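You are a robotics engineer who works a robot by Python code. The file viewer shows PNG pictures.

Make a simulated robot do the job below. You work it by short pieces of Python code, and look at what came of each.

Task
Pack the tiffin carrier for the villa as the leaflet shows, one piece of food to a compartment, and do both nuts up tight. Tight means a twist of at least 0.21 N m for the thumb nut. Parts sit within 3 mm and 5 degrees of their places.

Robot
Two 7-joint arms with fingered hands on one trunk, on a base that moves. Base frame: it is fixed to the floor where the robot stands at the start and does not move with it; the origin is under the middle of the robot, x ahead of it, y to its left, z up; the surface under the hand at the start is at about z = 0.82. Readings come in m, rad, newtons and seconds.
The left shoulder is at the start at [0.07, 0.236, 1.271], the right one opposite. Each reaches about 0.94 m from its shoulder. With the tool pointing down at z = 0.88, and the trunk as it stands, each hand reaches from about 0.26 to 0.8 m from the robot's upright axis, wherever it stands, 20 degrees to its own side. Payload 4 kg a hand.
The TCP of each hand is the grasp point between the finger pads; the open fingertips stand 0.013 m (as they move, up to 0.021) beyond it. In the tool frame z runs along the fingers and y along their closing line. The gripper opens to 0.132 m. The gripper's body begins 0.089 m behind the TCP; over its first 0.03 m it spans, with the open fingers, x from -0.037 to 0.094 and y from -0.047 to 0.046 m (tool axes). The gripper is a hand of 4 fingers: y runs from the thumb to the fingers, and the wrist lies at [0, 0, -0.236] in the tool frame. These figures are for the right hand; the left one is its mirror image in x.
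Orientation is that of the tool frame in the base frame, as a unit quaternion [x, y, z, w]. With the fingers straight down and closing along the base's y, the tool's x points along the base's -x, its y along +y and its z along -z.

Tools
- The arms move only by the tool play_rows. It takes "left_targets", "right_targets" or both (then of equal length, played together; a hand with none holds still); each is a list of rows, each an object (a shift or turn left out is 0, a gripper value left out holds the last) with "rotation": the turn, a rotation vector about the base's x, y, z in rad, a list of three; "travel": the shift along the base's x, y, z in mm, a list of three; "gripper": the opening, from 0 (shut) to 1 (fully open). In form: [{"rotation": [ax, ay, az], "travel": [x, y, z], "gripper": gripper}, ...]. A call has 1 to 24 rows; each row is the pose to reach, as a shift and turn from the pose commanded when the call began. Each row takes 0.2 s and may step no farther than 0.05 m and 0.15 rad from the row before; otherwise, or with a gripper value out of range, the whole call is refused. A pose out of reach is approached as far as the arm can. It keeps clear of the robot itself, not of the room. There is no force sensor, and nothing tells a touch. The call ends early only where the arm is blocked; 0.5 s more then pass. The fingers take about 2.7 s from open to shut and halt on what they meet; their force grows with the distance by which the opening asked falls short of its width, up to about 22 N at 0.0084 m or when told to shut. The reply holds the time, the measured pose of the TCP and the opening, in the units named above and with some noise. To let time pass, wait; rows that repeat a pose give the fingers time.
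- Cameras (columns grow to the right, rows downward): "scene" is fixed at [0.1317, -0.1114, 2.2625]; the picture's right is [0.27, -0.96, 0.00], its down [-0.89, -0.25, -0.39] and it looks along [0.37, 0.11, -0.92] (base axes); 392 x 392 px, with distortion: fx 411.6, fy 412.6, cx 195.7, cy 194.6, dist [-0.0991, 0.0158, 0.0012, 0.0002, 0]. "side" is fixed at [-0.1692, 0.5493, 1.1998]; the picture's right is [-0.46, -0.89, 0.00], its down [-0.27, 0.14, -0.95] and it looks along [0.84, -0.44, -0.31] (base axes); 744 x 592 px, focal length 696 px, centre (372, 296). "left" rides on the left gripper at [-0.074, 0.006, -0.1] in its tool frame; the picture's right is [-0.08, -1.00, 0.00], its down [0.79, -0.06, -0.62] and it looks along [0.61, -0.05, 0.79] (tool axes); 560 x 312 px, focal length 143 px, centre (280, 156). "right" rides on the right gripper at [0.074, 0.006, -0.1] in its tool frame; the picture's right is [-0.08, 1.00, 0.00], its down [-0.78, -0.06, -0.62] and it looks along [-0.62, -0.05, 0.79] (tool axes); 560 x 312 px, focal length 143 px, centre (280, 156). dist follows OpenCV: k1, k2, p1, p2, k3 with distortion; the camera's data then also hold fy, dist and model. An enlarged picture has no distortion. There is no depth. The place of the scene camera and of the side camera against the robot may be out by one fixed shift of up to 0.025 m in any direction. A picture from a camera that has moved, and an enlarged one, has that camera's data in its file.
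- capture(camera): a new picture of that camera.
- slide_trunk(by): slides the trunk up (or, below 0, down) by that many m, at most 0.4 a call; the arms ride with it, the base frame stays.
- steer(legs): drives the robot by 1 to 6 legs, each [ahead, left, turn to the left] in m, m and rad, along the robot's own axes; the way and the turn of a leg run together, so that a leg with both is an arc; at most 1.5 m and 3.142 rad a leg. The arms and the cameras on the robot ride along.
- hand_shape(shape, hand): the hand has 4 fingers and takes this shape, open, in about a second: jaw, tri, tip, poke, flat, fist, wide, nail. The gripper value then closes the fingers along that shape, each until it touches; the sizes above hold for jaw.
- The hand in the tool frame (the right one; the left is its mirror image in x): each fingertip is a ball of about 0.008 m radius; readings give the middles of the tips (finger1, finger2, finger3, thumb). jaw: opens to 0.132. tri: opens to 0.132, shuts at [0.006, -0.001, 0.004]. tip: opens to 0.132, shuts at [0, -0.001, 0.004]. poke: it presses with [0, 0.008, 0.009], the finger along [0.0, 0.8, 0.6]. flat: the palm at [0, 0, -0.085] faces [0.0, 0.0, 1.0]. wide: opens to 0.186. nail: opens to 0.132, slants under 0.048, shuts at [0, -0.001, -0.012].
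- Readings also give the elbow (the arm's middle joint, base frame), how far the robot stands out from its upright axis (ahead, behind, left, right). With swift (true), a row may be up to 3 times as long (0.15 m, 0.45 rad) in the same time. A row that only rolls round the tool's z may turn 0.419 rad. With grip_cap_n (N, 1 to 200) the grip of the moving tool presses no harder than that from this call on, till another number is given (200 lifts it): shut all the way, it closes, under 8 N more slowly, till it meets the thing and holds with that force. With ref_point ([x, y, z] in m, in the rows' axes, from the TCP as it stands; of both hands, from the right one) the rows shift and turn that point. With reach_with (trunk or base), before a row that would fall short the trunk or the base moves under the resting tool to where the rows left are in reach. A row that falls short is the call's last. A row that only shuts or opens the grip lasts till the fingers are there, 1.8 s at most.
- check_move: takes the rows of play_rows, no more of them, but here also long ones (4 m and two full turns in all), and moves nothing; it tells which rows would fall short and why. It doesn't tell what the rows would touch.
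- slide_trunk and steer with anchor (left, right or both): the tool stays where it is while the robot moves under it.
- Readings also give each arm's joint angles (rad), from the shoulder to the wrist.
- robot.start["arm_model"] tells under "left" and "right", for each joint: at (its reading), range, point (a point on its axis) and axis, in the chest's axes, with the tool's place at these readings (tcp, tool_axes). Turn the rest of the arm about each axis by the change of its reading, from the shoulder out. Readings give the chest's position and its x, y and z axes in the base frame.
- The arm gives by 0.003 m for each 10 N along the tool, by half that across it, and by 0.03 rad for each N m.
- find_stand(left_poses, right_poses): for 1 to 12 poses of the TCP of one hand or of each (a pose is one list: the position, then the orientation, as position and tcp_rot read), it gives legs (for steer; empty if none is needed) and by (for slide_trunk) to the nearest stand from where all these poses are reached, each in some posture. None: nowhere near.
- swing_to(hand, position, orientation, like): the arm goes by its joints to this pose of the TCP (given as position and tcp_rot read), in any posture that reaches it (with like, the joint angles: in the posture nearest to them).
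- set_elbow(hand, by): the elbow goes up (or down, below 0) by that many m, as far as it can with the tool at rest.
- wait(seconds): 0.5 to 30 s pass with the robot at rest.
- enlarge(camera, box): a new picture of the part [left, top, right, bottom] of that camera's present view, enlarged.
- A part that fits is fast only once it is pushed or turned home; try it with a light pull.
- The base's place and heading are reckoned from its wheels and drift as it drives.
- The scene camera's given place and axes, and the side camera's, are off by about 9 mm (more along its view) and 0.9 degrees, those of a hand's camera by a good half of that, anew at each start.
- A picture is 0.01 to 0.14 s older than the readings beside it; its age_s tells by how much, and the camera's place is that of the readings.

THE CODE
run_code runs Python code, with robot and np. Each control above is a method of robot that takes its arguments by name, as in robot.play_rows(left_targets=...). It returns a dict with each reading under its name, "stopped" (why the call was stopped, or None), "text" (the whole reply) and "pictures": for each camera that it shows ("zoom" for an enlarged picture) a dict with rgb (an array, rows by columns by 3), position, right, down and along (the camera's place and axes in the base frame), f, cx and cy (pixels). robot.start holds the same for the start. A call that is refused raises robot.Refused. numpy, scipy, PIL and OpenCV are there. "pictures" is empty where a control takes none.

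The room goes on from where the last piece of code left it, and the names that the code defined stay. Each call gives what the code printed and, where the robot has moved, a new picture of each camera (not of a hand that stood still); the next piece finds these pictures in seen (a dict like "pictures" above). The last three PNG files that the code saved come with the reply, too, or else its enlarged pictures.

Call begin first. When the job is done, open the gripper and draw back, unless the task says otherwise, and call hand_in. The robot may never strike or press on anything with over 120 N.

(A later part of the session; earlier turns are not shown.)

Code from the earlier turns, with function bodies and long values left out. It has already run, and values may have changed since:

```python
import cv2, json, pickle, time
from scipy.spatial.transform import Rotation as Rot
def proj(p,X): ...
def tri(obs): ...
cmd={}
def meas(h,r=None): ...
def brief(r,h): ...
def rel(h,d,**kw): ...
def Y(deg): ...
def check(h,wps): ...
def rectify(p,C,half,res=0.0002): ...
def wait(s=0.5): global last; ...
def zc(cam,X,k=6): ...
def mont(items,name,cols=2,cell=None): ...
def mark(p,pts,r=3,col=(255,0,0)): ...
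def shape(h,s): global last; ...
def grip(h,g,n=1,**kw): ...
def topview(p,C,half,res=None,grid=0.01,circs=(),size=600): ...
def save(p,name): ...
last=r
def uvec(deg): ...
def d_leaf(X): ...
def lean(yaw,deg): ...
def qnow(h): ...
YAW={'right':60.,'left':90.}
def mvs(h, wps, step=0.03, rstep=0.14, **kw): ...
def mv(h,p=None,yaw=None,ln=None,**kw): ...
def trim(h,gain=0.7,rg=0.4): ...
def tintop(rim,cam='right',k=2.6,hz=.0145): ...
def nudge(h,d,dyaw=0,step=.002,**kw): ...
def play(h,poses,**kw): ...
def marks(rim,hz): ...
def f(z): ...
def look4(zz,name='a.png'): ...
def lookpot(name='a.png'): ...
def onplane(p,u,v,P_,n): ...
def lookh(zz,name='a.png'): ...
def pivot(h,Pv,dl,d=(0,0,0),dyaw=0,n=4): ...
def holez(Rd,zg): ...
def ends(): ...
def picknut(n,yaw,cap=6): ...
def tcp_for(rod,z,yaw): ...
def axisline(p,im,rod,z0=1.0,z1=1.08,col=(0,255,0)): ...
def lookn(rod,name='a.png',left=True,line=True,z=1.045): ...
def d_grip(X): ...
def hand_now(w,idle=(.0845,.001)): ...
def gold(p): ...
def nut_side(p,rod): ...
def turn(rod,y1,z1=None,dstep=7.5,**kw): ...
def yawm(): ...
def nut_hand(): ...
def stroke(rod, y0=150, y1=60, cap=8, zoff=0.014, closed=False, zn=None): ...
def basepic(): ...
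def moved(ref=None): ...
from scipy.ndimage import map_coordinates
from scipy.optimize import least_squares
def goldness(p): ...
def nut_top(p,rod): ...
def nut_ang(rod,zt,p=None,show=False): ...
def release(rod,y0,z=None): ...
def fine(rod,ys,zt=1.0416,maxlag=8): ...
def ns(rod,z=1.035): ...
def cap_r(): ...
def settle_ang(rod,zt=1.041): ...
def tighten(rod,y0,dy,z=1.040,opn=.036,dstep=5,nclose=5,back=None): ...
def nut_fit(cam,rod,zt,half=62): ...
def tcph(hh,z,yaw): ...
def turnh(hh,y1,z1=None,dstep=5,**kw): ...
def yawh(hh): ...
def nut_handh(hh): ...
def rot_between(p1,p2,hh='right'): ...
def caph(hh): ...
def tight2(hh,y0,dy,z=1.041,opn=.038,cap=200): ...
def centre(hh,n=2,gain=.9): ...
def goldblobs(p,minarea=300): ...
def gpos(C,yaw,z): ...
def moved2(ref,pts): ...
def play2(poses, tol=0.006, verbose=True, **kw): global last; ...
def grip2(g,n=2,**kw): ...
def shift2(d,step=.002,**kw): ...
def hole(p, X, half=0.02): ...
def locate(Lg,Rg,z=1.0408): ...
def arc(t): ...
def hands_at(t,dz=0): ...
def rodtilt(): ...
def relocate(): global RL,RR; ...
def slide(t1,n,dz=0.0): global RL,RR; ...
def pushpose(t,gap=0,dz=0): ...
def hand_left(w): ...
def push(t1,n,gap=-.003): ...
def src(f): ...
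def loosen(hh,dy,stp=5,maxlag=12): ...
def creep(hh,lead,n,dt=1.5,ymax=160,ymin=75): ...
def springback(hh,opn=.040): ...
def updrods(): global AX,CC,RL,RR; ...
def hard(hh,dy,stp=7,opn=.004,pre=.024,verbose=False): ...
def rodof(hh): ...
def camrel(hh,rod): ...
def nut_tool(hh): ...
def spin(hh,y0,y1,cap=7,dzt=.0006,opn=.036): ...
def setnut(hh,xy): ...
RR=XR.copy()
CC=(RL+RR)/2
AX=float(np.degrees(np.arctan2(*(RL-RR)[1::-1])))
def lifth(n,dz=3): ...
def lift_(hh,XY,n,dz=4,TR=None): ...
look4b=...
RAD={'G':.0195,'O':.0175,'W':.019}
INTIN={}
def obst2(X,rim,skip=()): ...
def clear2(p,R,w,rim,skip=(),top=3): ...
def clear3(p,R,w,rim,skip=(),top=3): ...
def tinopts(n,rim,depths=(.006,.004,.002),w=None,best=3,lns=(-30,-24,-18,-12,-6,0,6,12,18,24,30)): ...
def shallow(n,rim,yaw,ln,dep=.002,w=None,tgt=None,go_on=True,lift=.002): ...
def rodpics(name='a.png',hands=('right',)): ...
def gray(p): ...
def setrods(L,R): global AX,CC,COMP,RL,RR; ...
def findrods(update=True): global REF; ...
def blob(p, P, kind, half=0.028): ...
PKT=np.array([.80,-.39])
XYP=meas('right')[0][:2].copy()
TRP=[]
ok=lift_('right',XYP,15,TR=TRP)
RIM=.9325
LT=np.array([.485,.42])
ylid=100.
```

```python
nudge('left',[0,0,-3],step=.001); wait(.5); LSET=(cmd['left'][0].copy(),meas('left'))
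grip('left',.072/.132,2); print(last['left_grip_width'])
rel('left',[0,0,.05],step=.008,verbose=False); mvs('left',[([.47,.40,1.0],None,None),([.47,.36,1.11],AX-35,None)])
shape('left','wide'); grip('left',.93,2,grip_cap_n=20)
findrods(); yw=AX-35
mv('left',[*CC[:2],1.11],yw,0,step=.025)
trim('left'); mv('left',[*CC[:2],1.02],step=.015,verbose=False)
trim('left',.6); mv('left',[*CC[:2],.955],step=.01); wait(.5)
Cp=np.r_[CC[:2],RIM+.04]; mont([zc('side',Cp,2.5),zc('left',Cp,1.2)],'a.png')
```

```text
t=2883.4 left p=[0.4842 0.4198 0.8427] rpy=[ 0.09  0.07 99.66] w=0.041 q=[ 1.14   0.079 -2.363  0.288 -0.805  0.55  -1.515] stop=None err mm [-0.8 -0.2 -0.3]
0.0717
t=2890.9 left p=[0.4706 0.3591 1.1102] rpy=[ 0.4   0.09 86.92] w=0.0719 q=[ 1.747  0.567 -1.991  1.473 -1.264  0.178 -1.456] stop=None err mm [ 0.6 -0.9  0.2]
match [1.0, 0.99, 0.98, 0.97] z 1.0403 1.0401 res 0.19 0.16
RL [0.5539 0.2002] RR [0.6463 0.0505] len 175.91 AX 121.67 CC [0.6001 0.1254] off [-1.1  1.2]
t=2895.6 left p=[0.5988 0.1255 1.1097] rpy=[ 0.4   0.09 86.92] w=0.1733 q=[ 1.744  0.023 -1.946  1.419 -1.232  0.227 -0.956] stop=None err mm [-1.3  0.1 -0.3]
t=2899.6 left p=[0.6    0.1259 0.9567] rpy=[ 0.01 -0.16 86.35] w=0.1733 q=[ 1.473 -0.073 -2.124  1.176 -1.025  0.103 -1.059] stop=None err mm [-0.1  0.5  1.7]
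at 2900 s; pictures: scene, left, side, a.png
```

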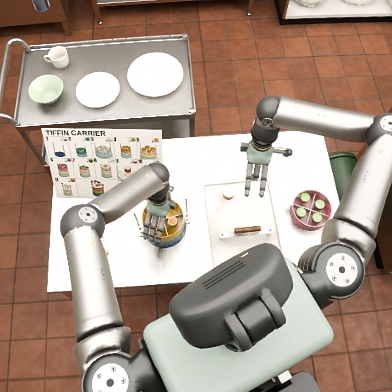

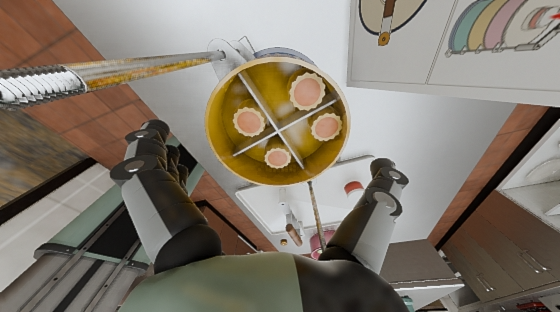

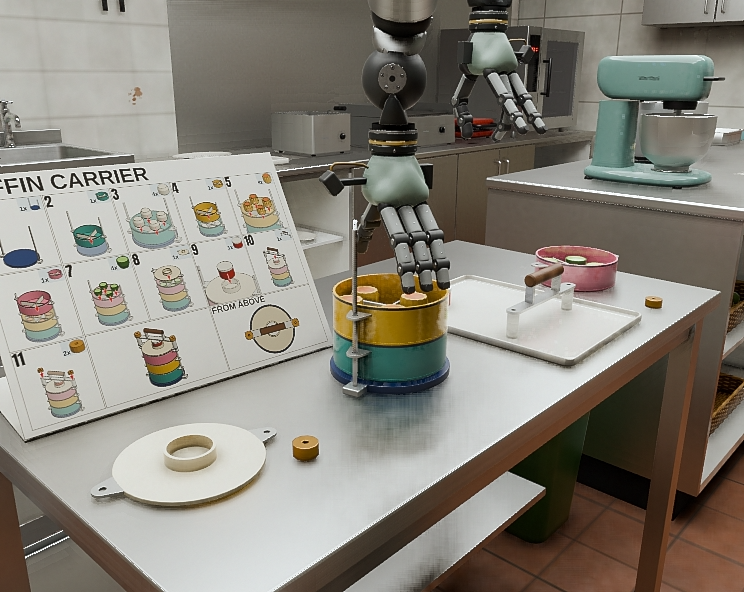

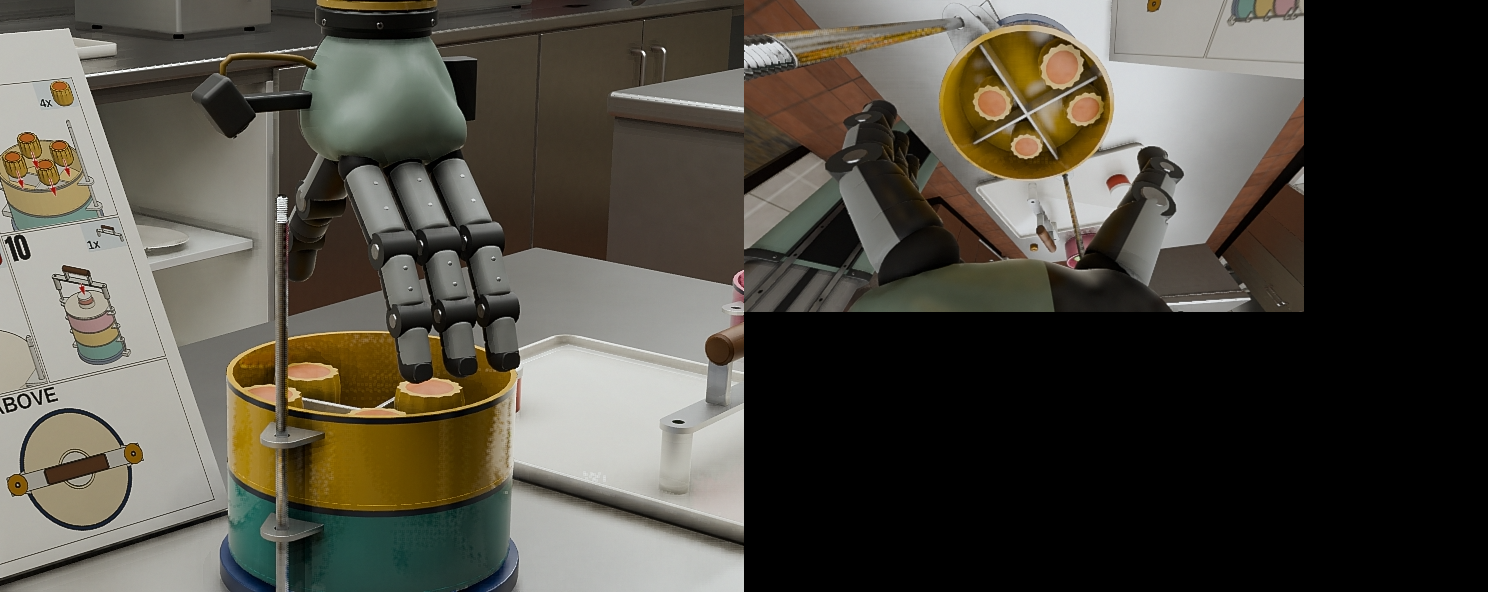

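```python
trim('left',.5); mv('left',[*CC[:2],.927],step=.006,verbose=False); wait(.5)
trim('left',.5); mv('left',[*CC[:2],.917],step=.003); wait(.5)
grip('left',0.84,1,grip_cap_n=20); print(last['left_grip_width'],moved())
grip('left',0.70,4); print(last['left_grip_width'],last['left_fingertips'],moved())
XYY=meas('left')[0][:2].copy(); YELP=(cmd['left'][0].copy(),meas('left')); TRY=[]
ok=lift_('left',XYY,6,TR=TRY); print(ok)
save(zc('side',[CC[0],CC[1],.93],3.5),'a.png')
```

```text
t=2903.2 left p=[0.6009 0.1249 0.9174] rpy=[-0.09  0.24 86.76] w=0.1733 q=[ 1.393 -0.11  -2.164  1.066 -0.977  0.105 -1.101] stop=None err mm [ 0.8 -0.5  0.4]
0.1544 [(0, 0, 1.0), (0, 0, 1.0)]
0.147 [[-0.0227, 0.0788, 0.002], [0.0, 0.0819, 0.0009], [0.0229, 0.0786, 0.0022], [-0.0007, -0.083, -0.0012]] [(0, 0, 1.0), (0, 0, 1.0)]
[0.5997 0.1243 0.9205] -0.5 0.1469 [(0, 0, 1.0), (0, 0, 1.0)]
[0.6002 0.1259 0.9253] 0.3 0.1464 [(0, 0, 1.0), (1, 1, 1.0)]
[0.5995 0.1257 0.929 ] 0.0 0.1464 [(0, 0, 1.0), (1, 1, 1.0)]
[0.6003 0.1244 0.9337] 0.7 0.1464 [(0, 0, 1.0), (0, 0, 1.0)]
[0.5987 0.1239 0.9378] 0.8 0.1465 [(0, 0, 1.0), (0, 0, 1.0)]
[0.6004 0.1246 0.9415] 0.5 0.1476 [(0, 0, 0.99), (0, 0, 1.0)]
True
at 2912 s; pictures: scene, left, side, a.png
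```

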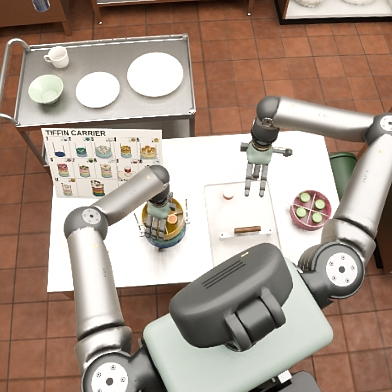

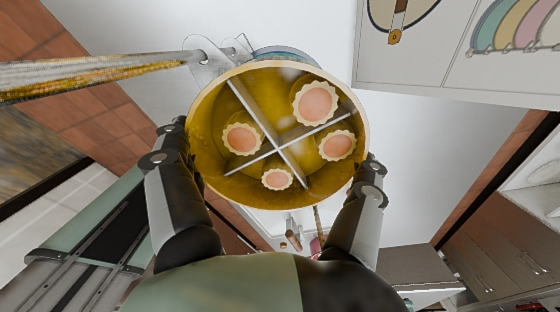

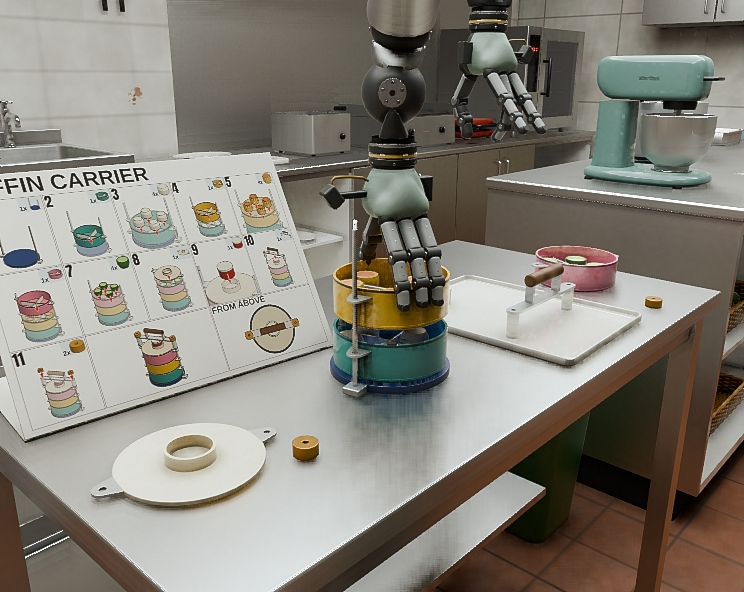

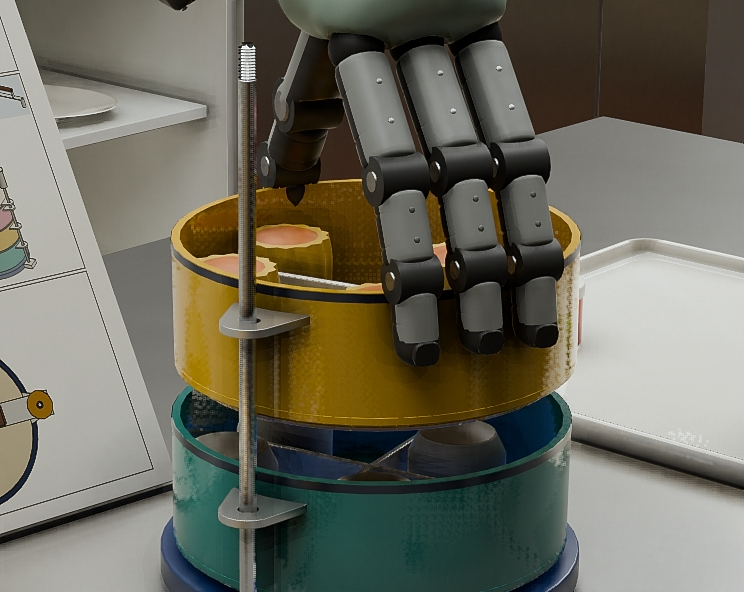

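```python
mv('right',[*(RR[:2]-.11*uvec(AX)[:2]),1.11],AX); RVIEW=(cmd['right'][0].copy(),YAW['right'])
ok=lift_('left',XYY,22,TR=TRY); print(ok); assert ok
wait(.5); YREF0=look4b(1.040,'left','c.png')
ok=lift_('left',XYY,3,TR=TRY); wait(.5)
YREF=look4b(1.045,'left','b.png'); YPOSE=(cmd['left'][0].copy(),meas('left'))
mv('left',[*cmd['left'][0][:2],1.105],step=.006,verbose=False)
mvs('left',[([.50,.27,1.11],None,None),([.40,.39,1.11],None,None)],step=.018)
RIM=.8845
save(tintop(RIM,'scene',5,.0125),'a.png')
```

```text
t=2913.7 right p=[ 0.7064 -0.0441  1.1089] rpy=[  0.2    0.11 122.  ] w=0.0461 q=[ 1.817  0.749 -2.032  1.908 -1.239  0.073 -0.264] stop=None err mm [ 2.4 -1.  -1.1]
[0.5995 0.1253 0.9439] -1.1 0.1483 [(0, 0, 0.99), (1, 1, 1.0)]
[0.6004 0.1243 0.9489] -0.1 0.1484 [(0, 0, 0.99), (1, 1, 1.0)]
[0.5991 0.1238 0.9532] 0.2 0.1484 [(0, 0, 1.0), (1, 1, 1.0)]
[0.5996 0.1244 0.9584] 1.4 0.1483 [(0, 0, 0.99), (1, 1, 1.0)]
[0.6005 0.1254 0.9616] 0.6 0.1479 [(0, 0, 0.99), (1, 1, 1.0)]
[0.5997 0.1244 0.9653] 0.3 0.1479 [(0, 0, 0.99), (1, 1, 1.0)]
[0.5998 0.1249 0.9699] 0.9 0.1479 [(0, 0, 0.99), (1, 1, 1.0)]
[0.5994 0.1243 0.9744] 1.4 0.1479 [(0, 0, 0.99), (1, 1, 1.0)]
[0.6008 0.1249 0.9763] -0.7 0.1479 [(0, 0, 0.99), (1, 1, 1.0)]
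[0.6003 0.1248 0.9816] 0.6 0.1488 [(0, 0, 0.99), (1, 1, 1.0)]
[0.5996 0.1261 0.9848] -0.2 0.1488 [(0, 0, 0.99), (1, 1, 1.0)]
[0.6004 0.1246 0.9896] 0.6 0.1488 [(0, 0, 0.99), (1, 1, 1.0)]
[0.5992 0.1243 0.9932] 0.2 0.1488 [(0, 0, 0.99), (1, 1, 1.0)]
[0.5989 0.1247 0.9955] -1.5 0.1478 [(0, 0, 0.99), (1, 1, 1.0)]
[0.5996 0.1249 1.0017] 0.7 0.1478 [(0, 0, 0.99), (1, 1, 1.0)]
[0.5995 0.1241 1.0054] 0.4 0.1478 [(0, 0, 0.99), (1, 1, 1.0)]
[0.5997 0.1245 1.0087] -0.3 0.1477 [(1, 0, 0.98), (1, 1, 1.0)]
[0.6003 0.1249 1.0127] -0.3 0.1477 [(1, 0, 0.97), (1, 1, 1.0)]
[0.5998 0.125  1.0173] 0.3 0.1477 [(1, 0, 0.98), (1, 1, 1.0)]
[0.5999 0.1255 1.0224] 1.4 0.1477 [(1, 0, 0.98), (2, 1, 1.0)]
[0.599  0.1246 1.0255] 0.5 0.1477 [(1, 0, 0.98), (2, 1, 1.0)]
[0.5999 0.1225 1.0292] 0.2 0.1477 [(1, -1, 0.97), (2, 1, 1.0)]
True
[0.5997 0.1246 1.0338] 0.8 0.1477 [(2, -1, 0.99), (2, 1, 1.0)]
t=2943.5 left p=[0.3994 0.3895 1.1121] rpy=[-0.09  0.24 86.68] w=0.1466 q=[ 1.881  0.737 -2.171  1.639 -1.166  0.202 -1.487] stop=None err mm [-0.6 -0.5  2.1]
at 2944 s; pictures: scene, right, left, side, c.png, b.png, a.png
```

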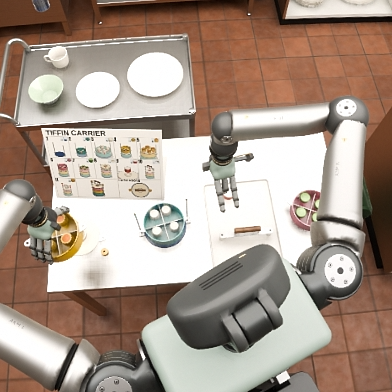

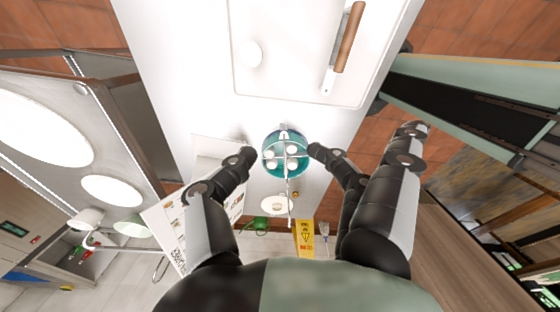

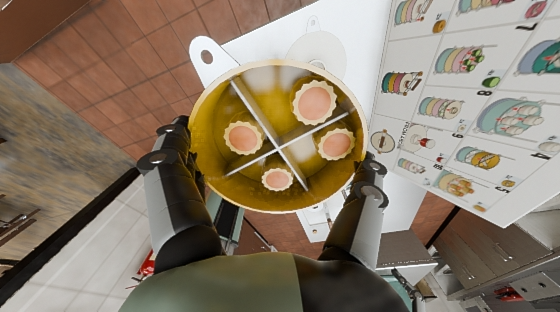

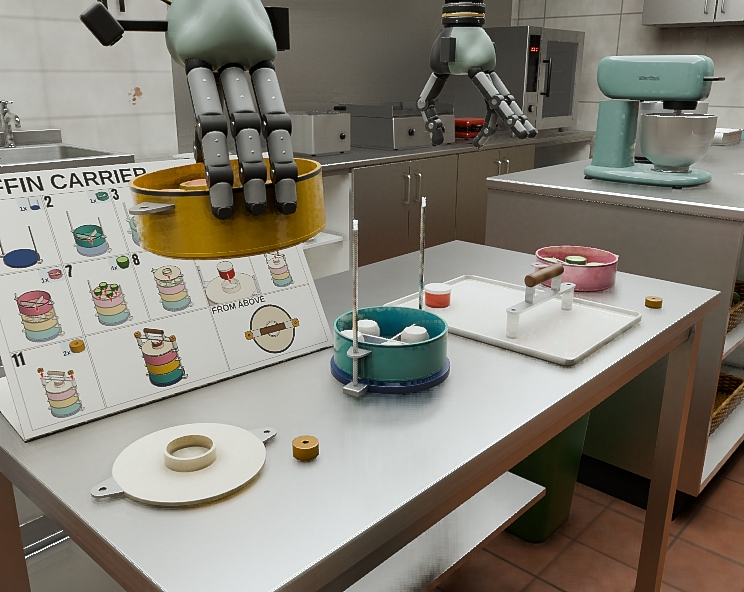

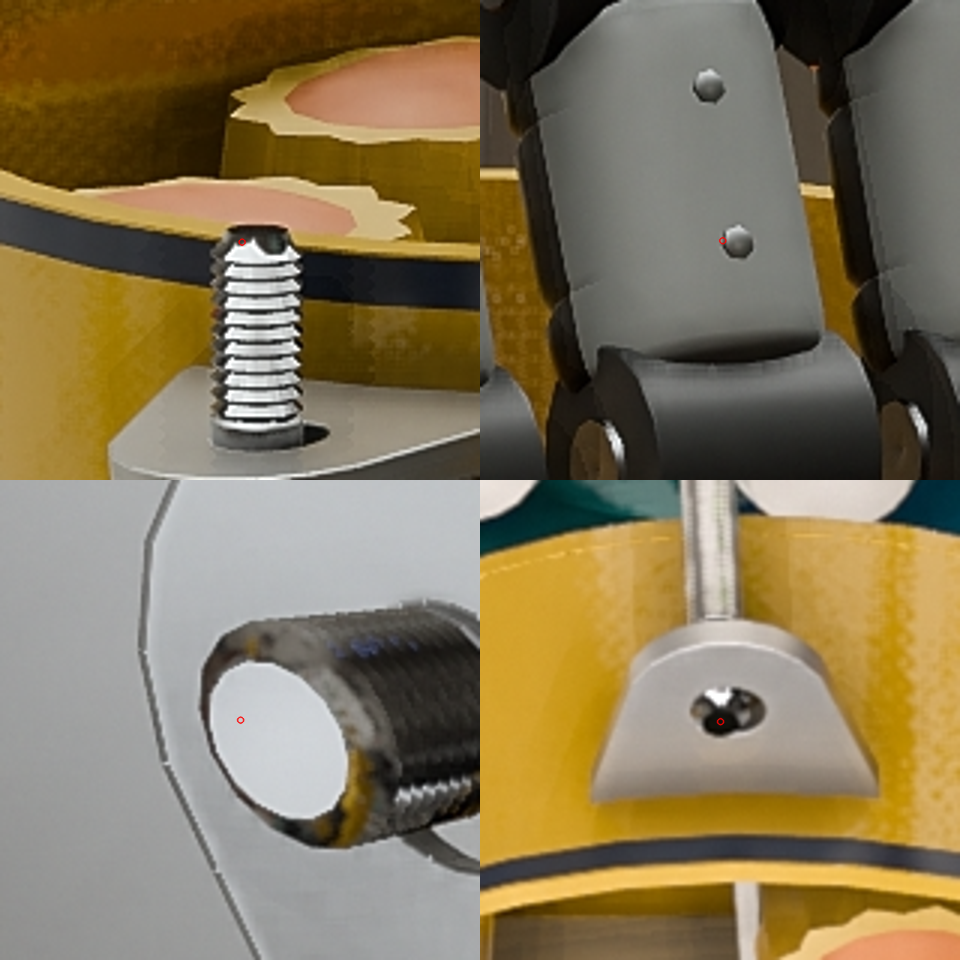

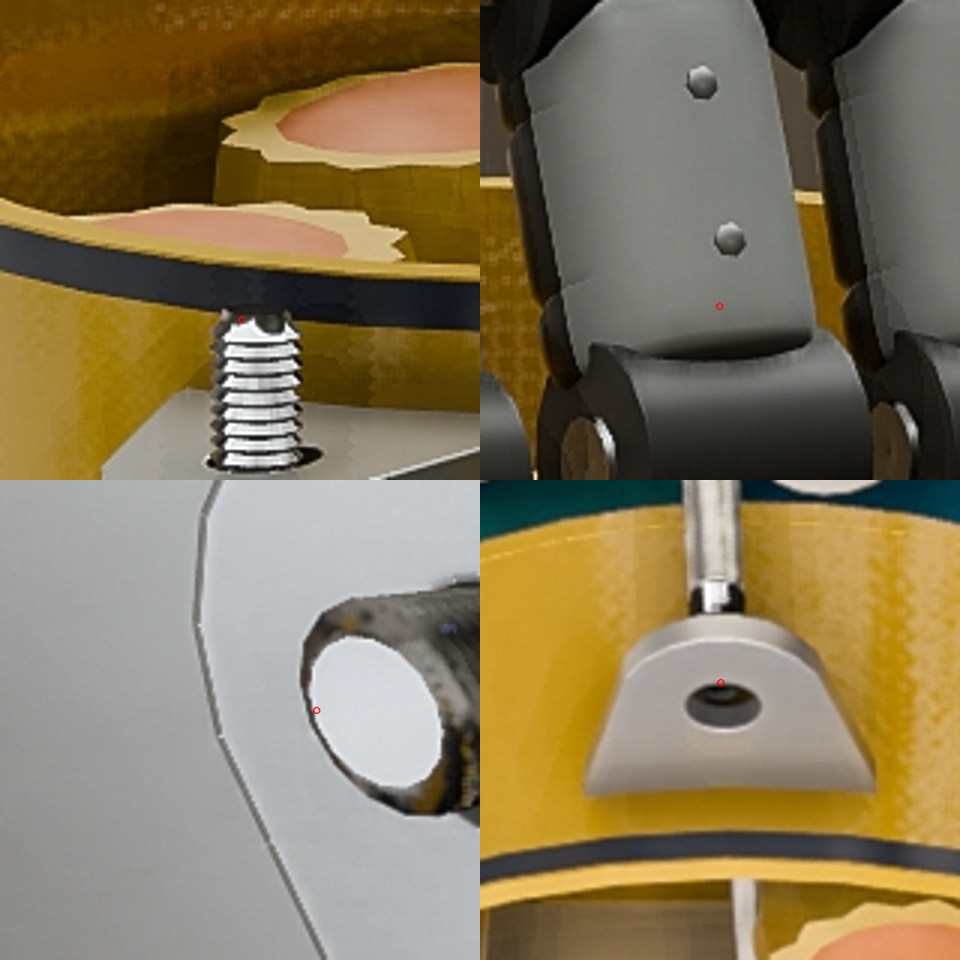

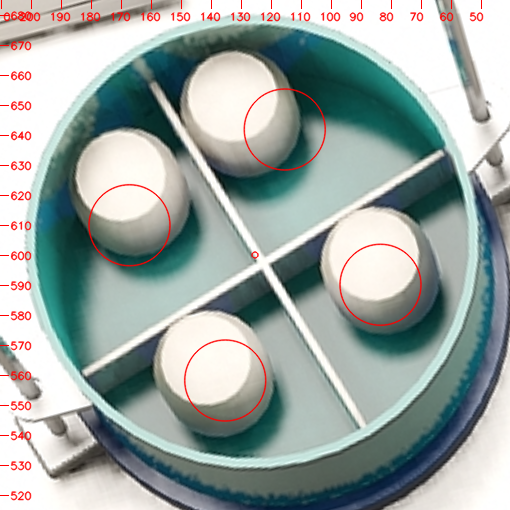

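```python
findrods()
from scipy.optimize import minimize
def disc(p,P,kind,search=.006):
    half=.03; res=.0002; im,_=rectify(p,np.array(P,float),half,res); f=cv2.GaussianBlur(im,(0,0),1.2).astype(float); r,g,b=f[...,0],f[...,1],f[...,2]; s=r+g+b+1
    ch={'W':s/3,'G':s/3,'O':(r-g)*2.}[kind]; r0={'W':(.0135,.016),'G':(.016,.0182),'O':(.0105,.0135)}[kind]
    th=np.linspace(0,2*np.pi,90,endpoint=False); N=im.shape[0]
    def score(x):
        cx,cy,rad=x; v=lambda rr: map_coordinates(ch,[N/2-.5-(cx+rr*np.cos(th))/res,N/2-.5-(cy+rr*np.sin(th))/res],order=1,mode='nearest')
        return -np.mean(np.tanh((v(rad-.0006)-v(rad+.0006))/25))
    G_=np.arange(-search,search+1e-9,.0005); best=min(((score((a,b_,c)),a,b_,c) for a in G_ for b_ in G_ for c in np.arange(r0[0],r0[1],.0006)))
    o=minimize(lambda x:score(x/1000),np.array(best[1:])*1000,method='Nelder-Mead',options={'xatol':.01,'initial_simplex':np.array(best[1:])*1000+np.vstack([np.zeros(3),np.eye(3)*.3])}); x=o.x/1000
    return np.array([P[0]+x[0],P[1]+x[1],P[2]]),x[2],-o.fun
def survey(rim,hz,names,view=None,search=.006,name='a.png'):
    M=marks(rim,hz); obs={n:[] for n in names}
    for (pos,yw) in view or [([*(CC[:2]-.035*uvec(AX+180)[:2]),max(1.085,rim+.12)],AX)]:
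        mv('right',pos,yw,0,verbose=False); wait(.5)
        for n in names: obs[n].append(zc('right',INTIN[n],4))
    mv('right',[.72,-.06,1.10],AX,0,verbose=False); wait(.5)
    for n in names:
        obs[n].append(zc('scene',INTIN[n])); R_=[disc(p,INTIN[n],n[0],search) for p in obs[n]]
        X,e=tri([(p,*proj(p,r_[0])[0]) for p,r_ in zip(obs[n],R_)])
        print(n,'off',[np.round((r_[0]-M[n[1]])[:2]*1000,1).tolist() for r_ in R_],'r',[round(r_[1]*1000,1) for r_ in R_],'q',[round(r_[2],2) for r_ in R_],'tri',np.round((X-M[n[1]])*1000,1))
        INTIN[n]=np.mean([r_[0] for r_ in R_],0)
    C=np.r_[CC[:2],rim-hz]; circ=[(M[k],.003) for k in M]+[(INTIN[n],.001,(0,0,255)) for n in names]+[(INTIN[n],.015,(0,0,255)) for n in names]
    save(topview(zc('scene',C,5),C,.085,size=680,circs=circ),name)
GSAVE=dict(INTIN); INTIN.clear(); zt=RIM-.0125
INTIN.update({'Wc':np.array([.653,.134,zt]),'Wb':np.array([.627,.170,zt]),'Wa':np.array([.566,.139,zt]),'Wd':np.array([.599,.085,zt])})
survey(RIM,.0125,list(INTIN))
RAD['W']=.0175
OPT={n:tinopts(n,RIM,depths=(.006,.004),best=2,w=.042) for n in INTIN}
```

```text
match [0.96, 0.94, 0.98, 0.97] z 1.0403 1.0402 res 0.18 0.15
RL [0.5539 0.1997] RR [0.6463 0.0501] len 175.82 AX 121.72 CC [0.6001 0.1249] off [-1.2  0.7]
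Wc off [[11.0, 20.3], [11.2, 17.9]] r [np.float64(14.9), np.float64(15.0)] q [np.float64(0.97), np.float64(0.97)] tri [10.9 19.   0.9]
Wb off [[16.5, 5.8], [16.5, 3.5]] r [np.float64(15.0), np.float64(15.0)] q [np.float64(0.96), np.float64(0.97)] tri [16.2  4.2  1.9]
Wa off [[7.1, 9.5], [7.1, 7.1]] r [np.float64(15.0), np.float64(15.1)] q [np.float64(0.9), np.float64(0.94)] tri [7.2 8.3 0.2]
Wd off [[9.9, 5.2], [10.0, 2.7]] r [np.float64(14.9), np.float64(15.0)] q [np.float64(0.92), np.float64(0.95)] tri [10.1  4.1 -1.7]
Wc 0.006 [(185, 12, [(-3.5, 'wall'), (-2.9, 'Wb')], [(-3.4, 'div0')]), (185, 18, [(-3.6, 'Wb'), (-2.1, 'wall')], [(-3.4, 'div0')])]
Wc 0.004 [(185, 12, [(-2.7, 'wall'), (-2.3, 'Wb')], [(-1.4, 'div0')]), (185, 18, [(-3.0, 'Wb'), (-1.5, 'wall')], [(-1.4, 'Wb')])]
Wb 0.006 [(65, -12, [(-3.5, 'div0'), (-3.3, 'Wc')], [(-2.2, 'div0')]), (65, -18, [(-4.0, 'Wc'), (-3.5, 'div0')], [(-2.9, 'Wc')])]
Wb 0.004 [(65, -12, [(-2.8, 'Wc'), (-2.3, 'wall')], [(-1.2, 'Wc')]), (65, -6, [(-3.5, 'wall'), (-2.1, 'Wc')], [(-2.4, 'wall')])]
Wa 0.006 [(140, -6, [(-2.1, 'wall'), (-0.1, 'div90')], [(-2.9, 'div90')]), (140, 0, [(-3.2, 'wall'), (-0.1, 'div90')], [(-2.9, 'div90')])]
Wa 0.004 [(145, 0, [(-0.3, 'wall'), (0.6, 'div90')], [(-1.3, 'div90')]), (140, -12, [(-0.8, 'wall'), (1.3, 'div90')], [(-1.1, 'div90')])]
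Wd 0.006 [(65, 0, [(-2.7, 'div90'), (-2.5, 'wall')], [(-1.2, 'div90')]), (65, 6, [(-2.8, 'div90'), (-2.3, 'idle-wall')], [(-2.3, 'idle-wall')])]
Wd 0.004 [(100, 0, [(-0.5, 'wall'), (0.9, 'div90')], [(-1.2, 'div90')]), (65, 6, [(-1.1, 'idle-wall'), (-1.0, 'div90')], [(-1.1, 'idle-wall')])]
at 2950 s; pictures: scene, right, side, a.png
```

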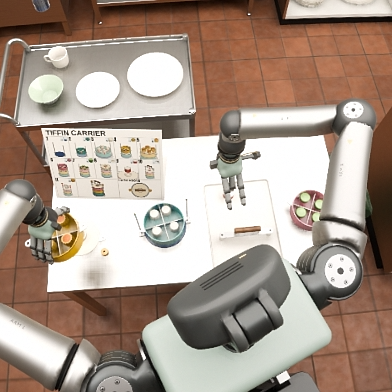

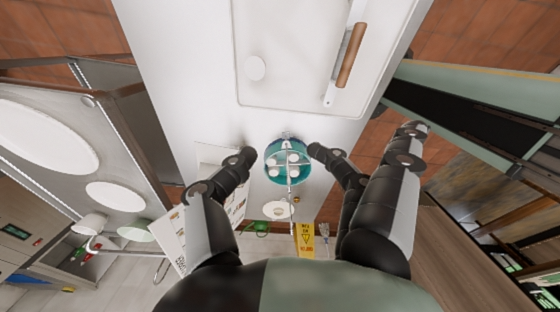

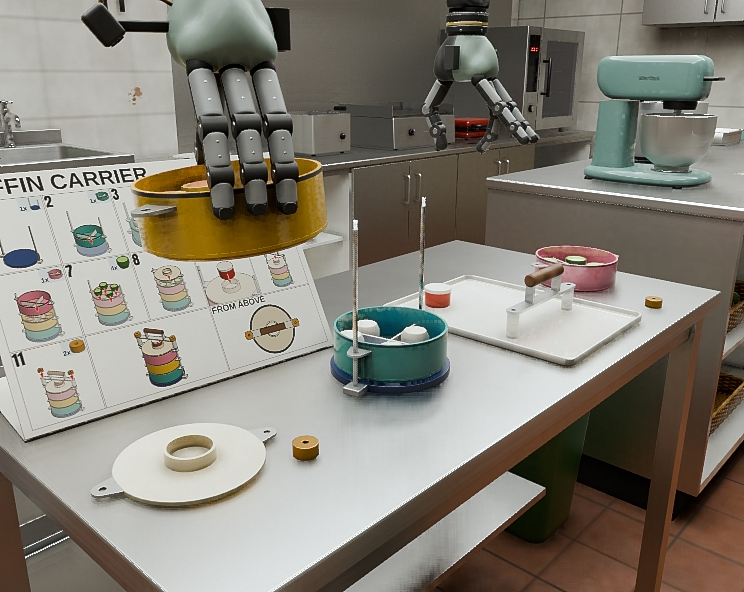

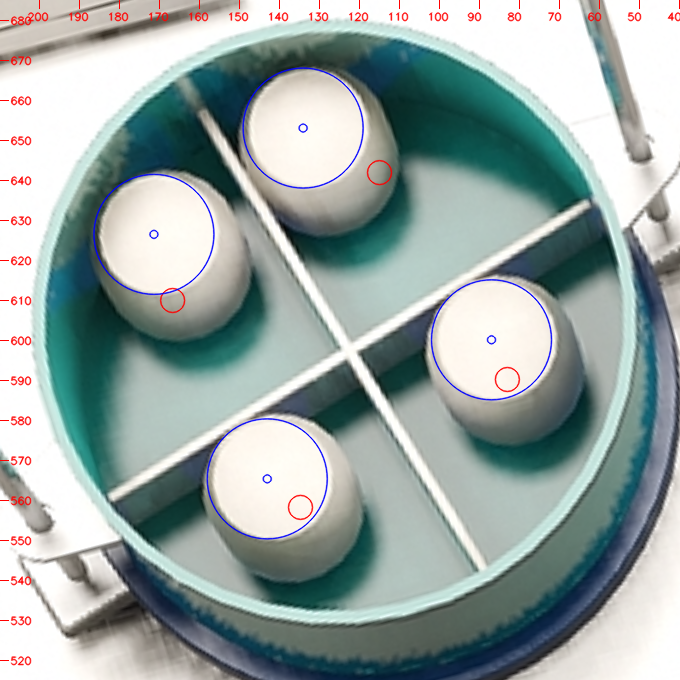

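```python
Cy=cmd['left'][0]+[0,0,-.005]
a=zc('side',Cy,3); a2=caph('left'); wait(8); b=zc('side',Cy,3); b2=caph('left'); print(last['left_grip_width'],last['left_fingertips'],brief(last,'left'))
mont([a,b,a2,b2],'a.png',2)
```

```text
0.146 [[-0.0233, 0.0789, 0.0021], [-0.0002, 0.081, 0.0001], [0.023, 0.0784, 0.0015], [-0.0007, -0.083, -0.0012]] t=2957.8 left p=[0.402  0.3905 1.1107] rpy=[-0.09  0.24 86.68] w=0.146 q=[ 1.881  0.735 -2.171  1.639 -1.166  0.204 -1.487] stop=None
at 2958 s; pictures: scene, side, a.png
```

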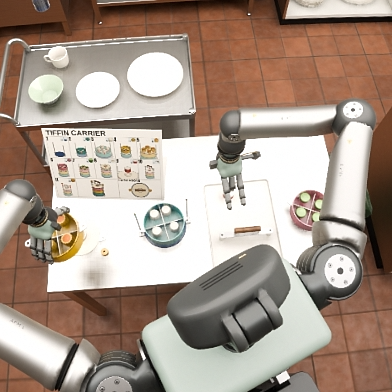

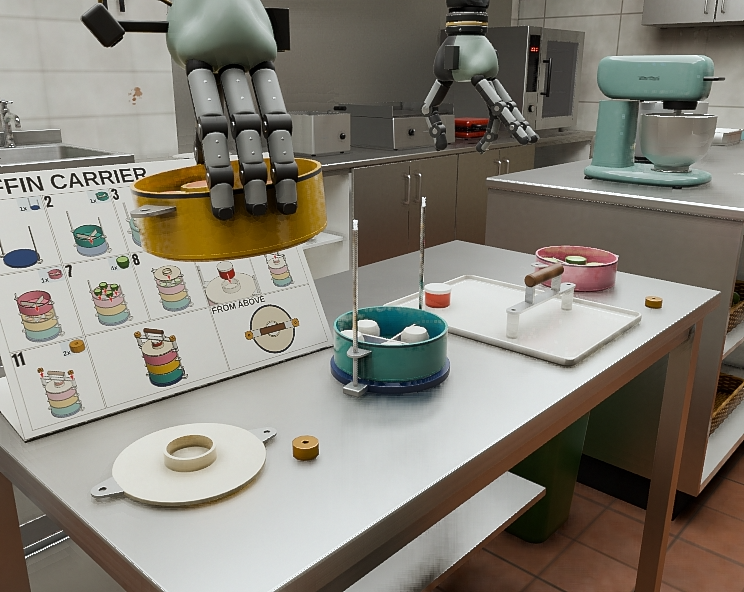

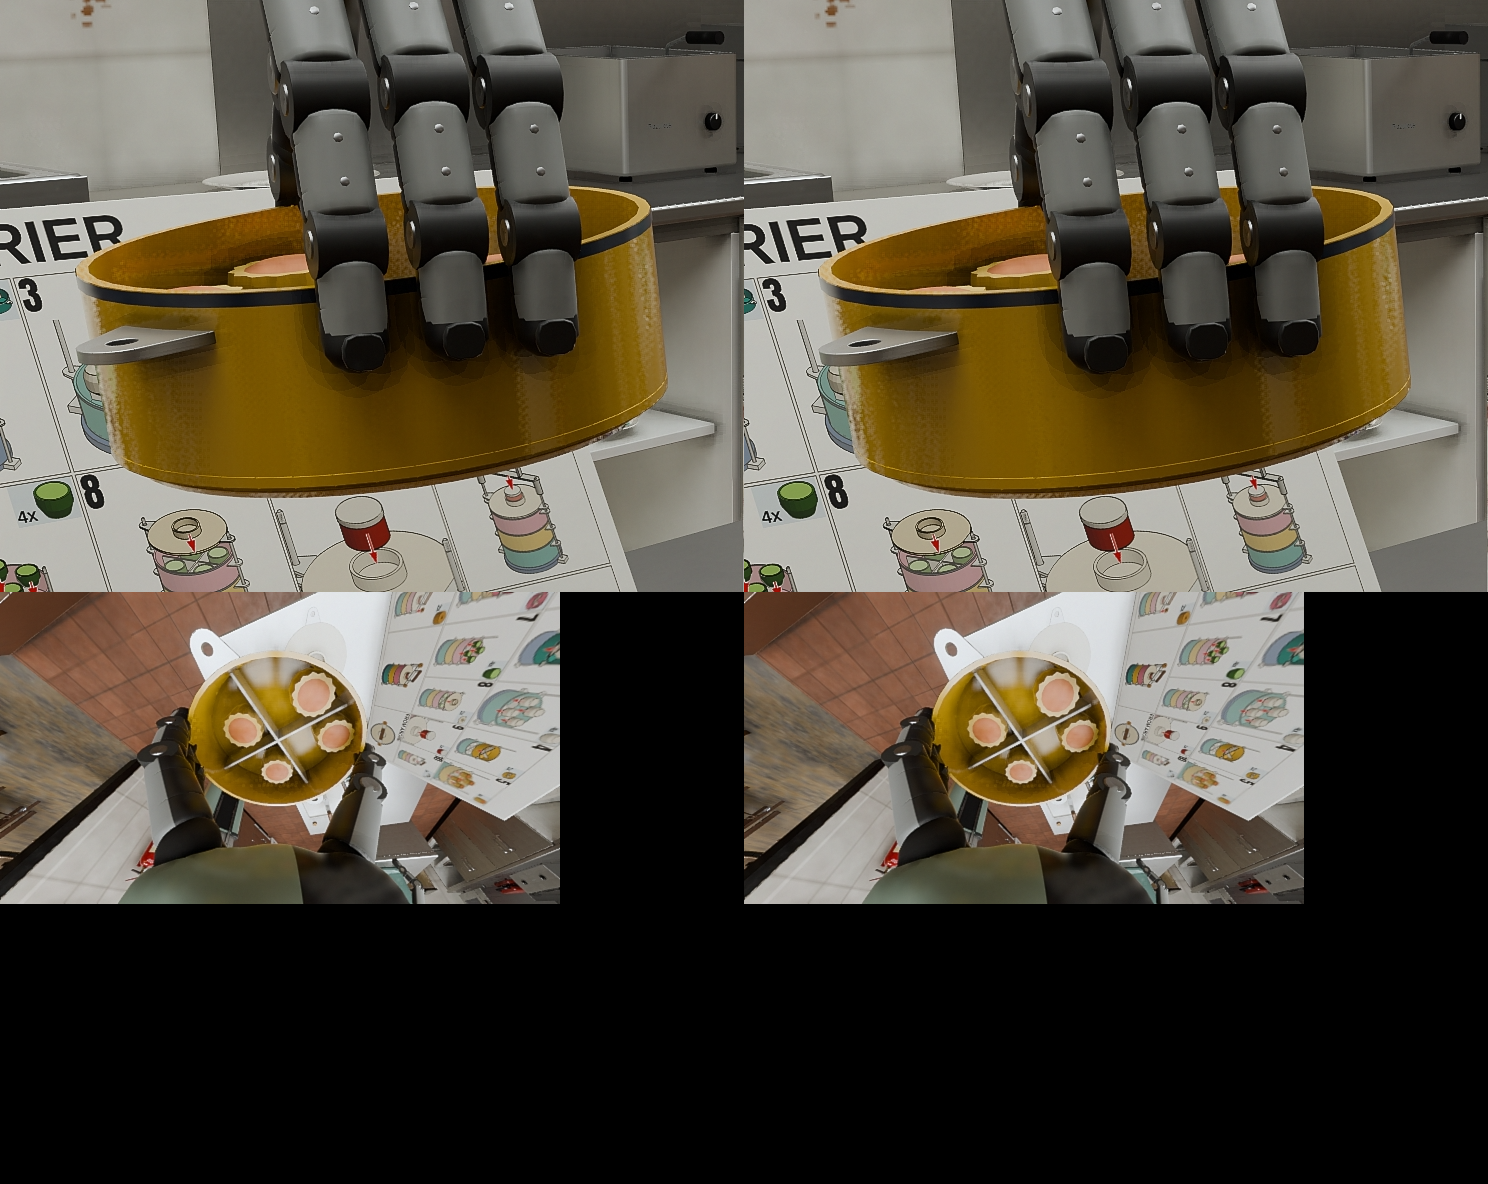

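```python
pts=[(a,150,294),(a,250,296),(a,410,278),(a,610,239),(a,76,268),(a,650,207),(a,520,187),(a,250,213)]
Pm,Rm=meas('left'); Rm=cmd['left'][1]; Pm=cmd['left'][0]
def rimpts(x,n=720):
    t=np.linspace(0,2*np.pi,n); L=np.c_[.075*np.cos(t),.075*np.sin(t),np.full(n,-.0155)]
    return Pm+Rm.apply(Rot.from_euler('yx',[x[0],x[4]],degrees=True).apply(L)+np.array([x[1],x[2],x[3]])/1000)
def res(x):
    U=proj(a,rimpts(x)); return [np.hypot(U[:,0]-u,U[:,1]-v).min() for _,u,v in pts]+[x[1]*.5,x[2]*.5,x[4]*.5]
s=min((least_squares(res,[t0,0,0,0,0]) for t0 in(-7,7)),key=lambda s:s.cost); print(s.x,np.round(s.fun,1))
save(mark(a,rimpts(s.x,60),2),'a.png')
```

```text
[ 5.123   1.2976  0.6916  3.7337 -0.2835] [ 0.7  1.6  2.1  1.6  0.4  0.4  0.7  0.2  0.6  0.3 -0.1]
at 2958 s; pictures: a.png
```

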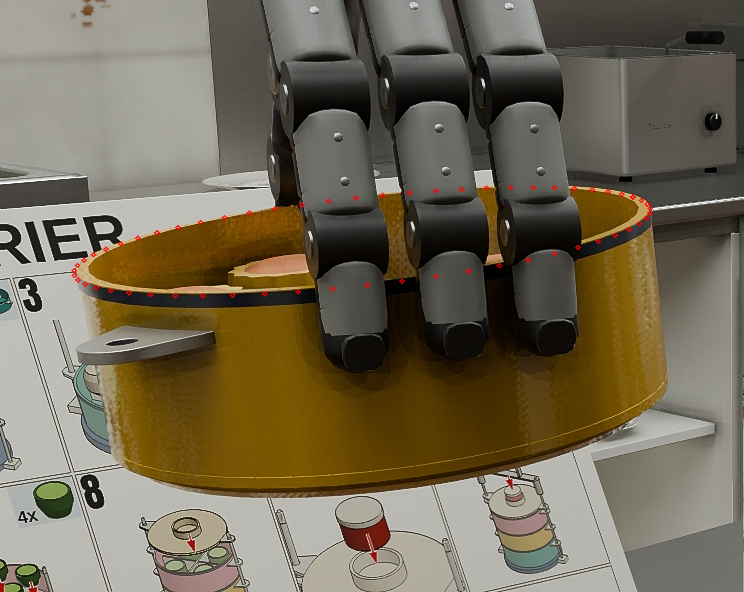

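```python
YT=LT+Y(ylid).apply([0,-.0012,0])[:2]; yw=YAW['left']
print(check('left',[([*YT,1.0],lean(yw,-5.1)),([*YT,.875],lean(yw,-5.1))]).split('\n')[0])
mvs('left',[([.44,.40,1.08],None,-5.1),([*YT,.98],None,None),([*YT,.92],None,None)],step=.015,rstep=.03)
trim('left'); mv('left',[*YT,.895],step=.006,verbose=False); wait(.5)
trim('left',.5); mv('left',[*YT,.885],step=.002); wait(.5)
mont([zc('side',[*YT,.85],3),zc('scene',[*YT,.85],4)],'a.png')
```

```text
every row is in reach
t=2961.4 left p=[0.4878 0.4199 0.9198] rpy=[ 0.06 -4.94 86.67] w=0.1443 q=[ 1.414  0.342 -2.192  0.951 -0.911  0.148 -1.621] stop=None err mm [ 1.6 -0.3 -0.2]
t=2964.5 left p=[0.4858 0.4215 0.885 ] rpy=[-0.02 -5.19 86.76] w=0.1446 q=[ 1.332  0.288 -2.213  0.82  -0.86   0.178 -1.651] stop=None err mm [-0.4  1.3  0. ]
at 2965 s; pictures: scene, left, side, a.png
```

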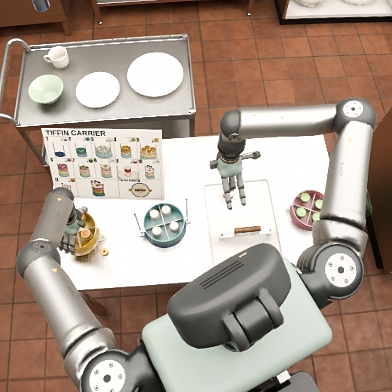

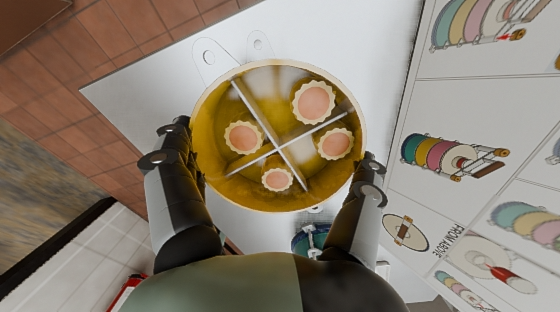

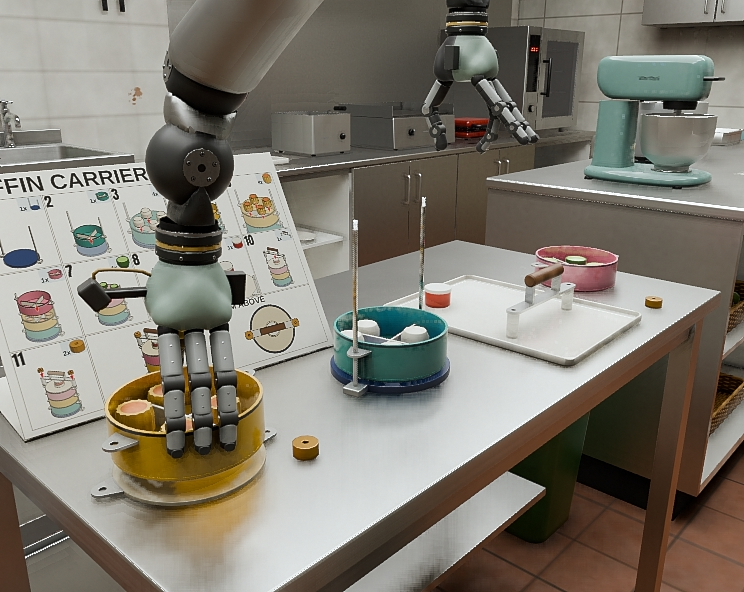

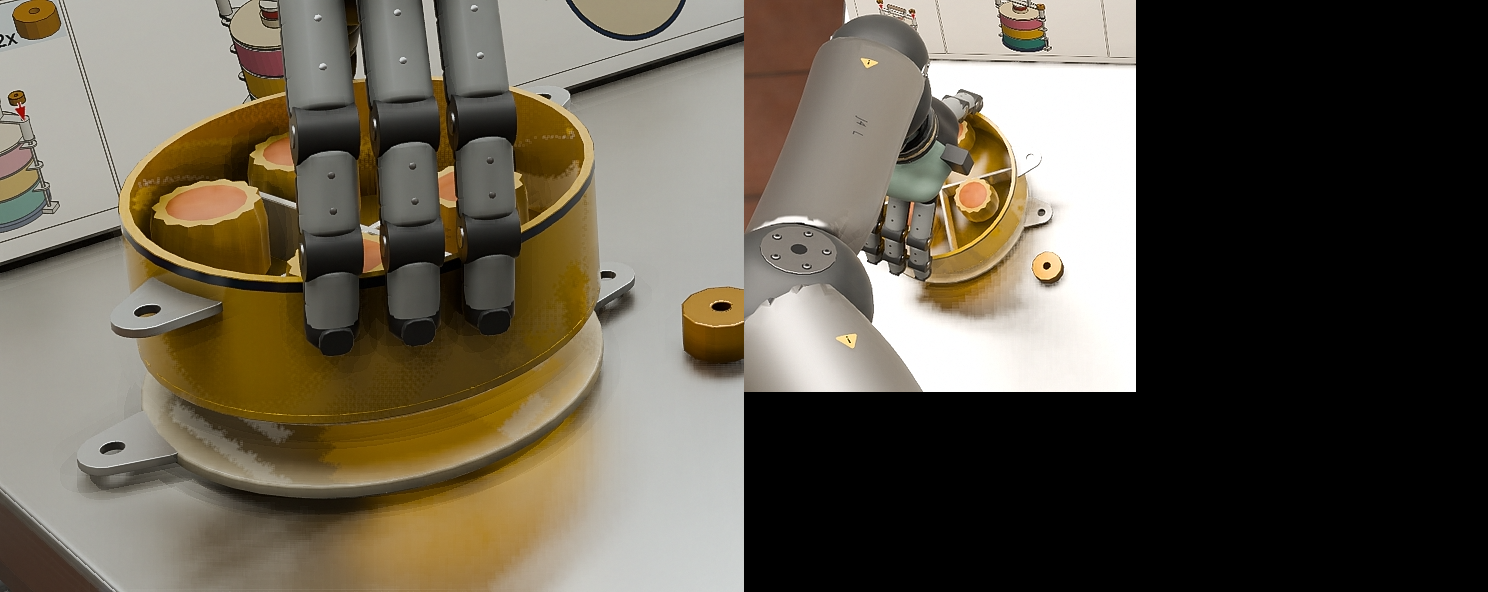

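```python
ref=zc('side',[*YT,.85],3)
def shiftpx(ref,q,u,v,hw=30,s=20):
    m=cv2.matchTemplate(gray(q)[v-hw-s:v+hw+s,u-hw-s:u+hw+s],gray(ref)[v-hw:v+hw,u-hw:u+hw],cv2.TM_CCOEFF_NORMED); j,i=np.unravel_index(np.argmax(m),m.shape); return int(i-s),int(j-s)
for k in range(4):
    nudge('left',[0,0,-1.2],step=.0006,verbose=False); wait(.5); q=zc('side',[*YT,.85],3)
    print(cmd['left'][0][2].round(4),meas('left')[0][2],'ear',shiftpx(ref,q,150,312),'finger',shiftpx(ref,q,412,250))
grip('left',.82,2); grip('left',.93,2); wait(.5); YSET=(cmd['left'][0].copy(),meas('left'))
q=zc('side',[*YT,.85],3)
mv('left',cmd['left'][0]+[0,0,.06],None,0,step=.008,verbose=False); mv('left',[.42,.42,1.12],90,0)
q2=zc('side',[*YT,.85],3); mont([q,q2],'a.png')
```

```text
0.8838 0.8837 ear (3, 3) finger (2, 4)
0.8826 0.8834 ear (0, 3) finger (1, 6)
0.8814 0.8832 ear (1, 3) finger (1, 6)
0.8802 0.8831 ear (0, 3) finger (1, 7)
t=2977.3 left p=[0.4174 0.4201 1.122 ] rpy=[-0.24 -0.24 89.84] w=0.1728 q=[ 1.778  0.716 -2.005  1.457 -1.286  0.183 -1.571] stop=None err mm [-2.6  0.1  2. ]
at 2977 s; pictures: scene, left, side, a.png
```

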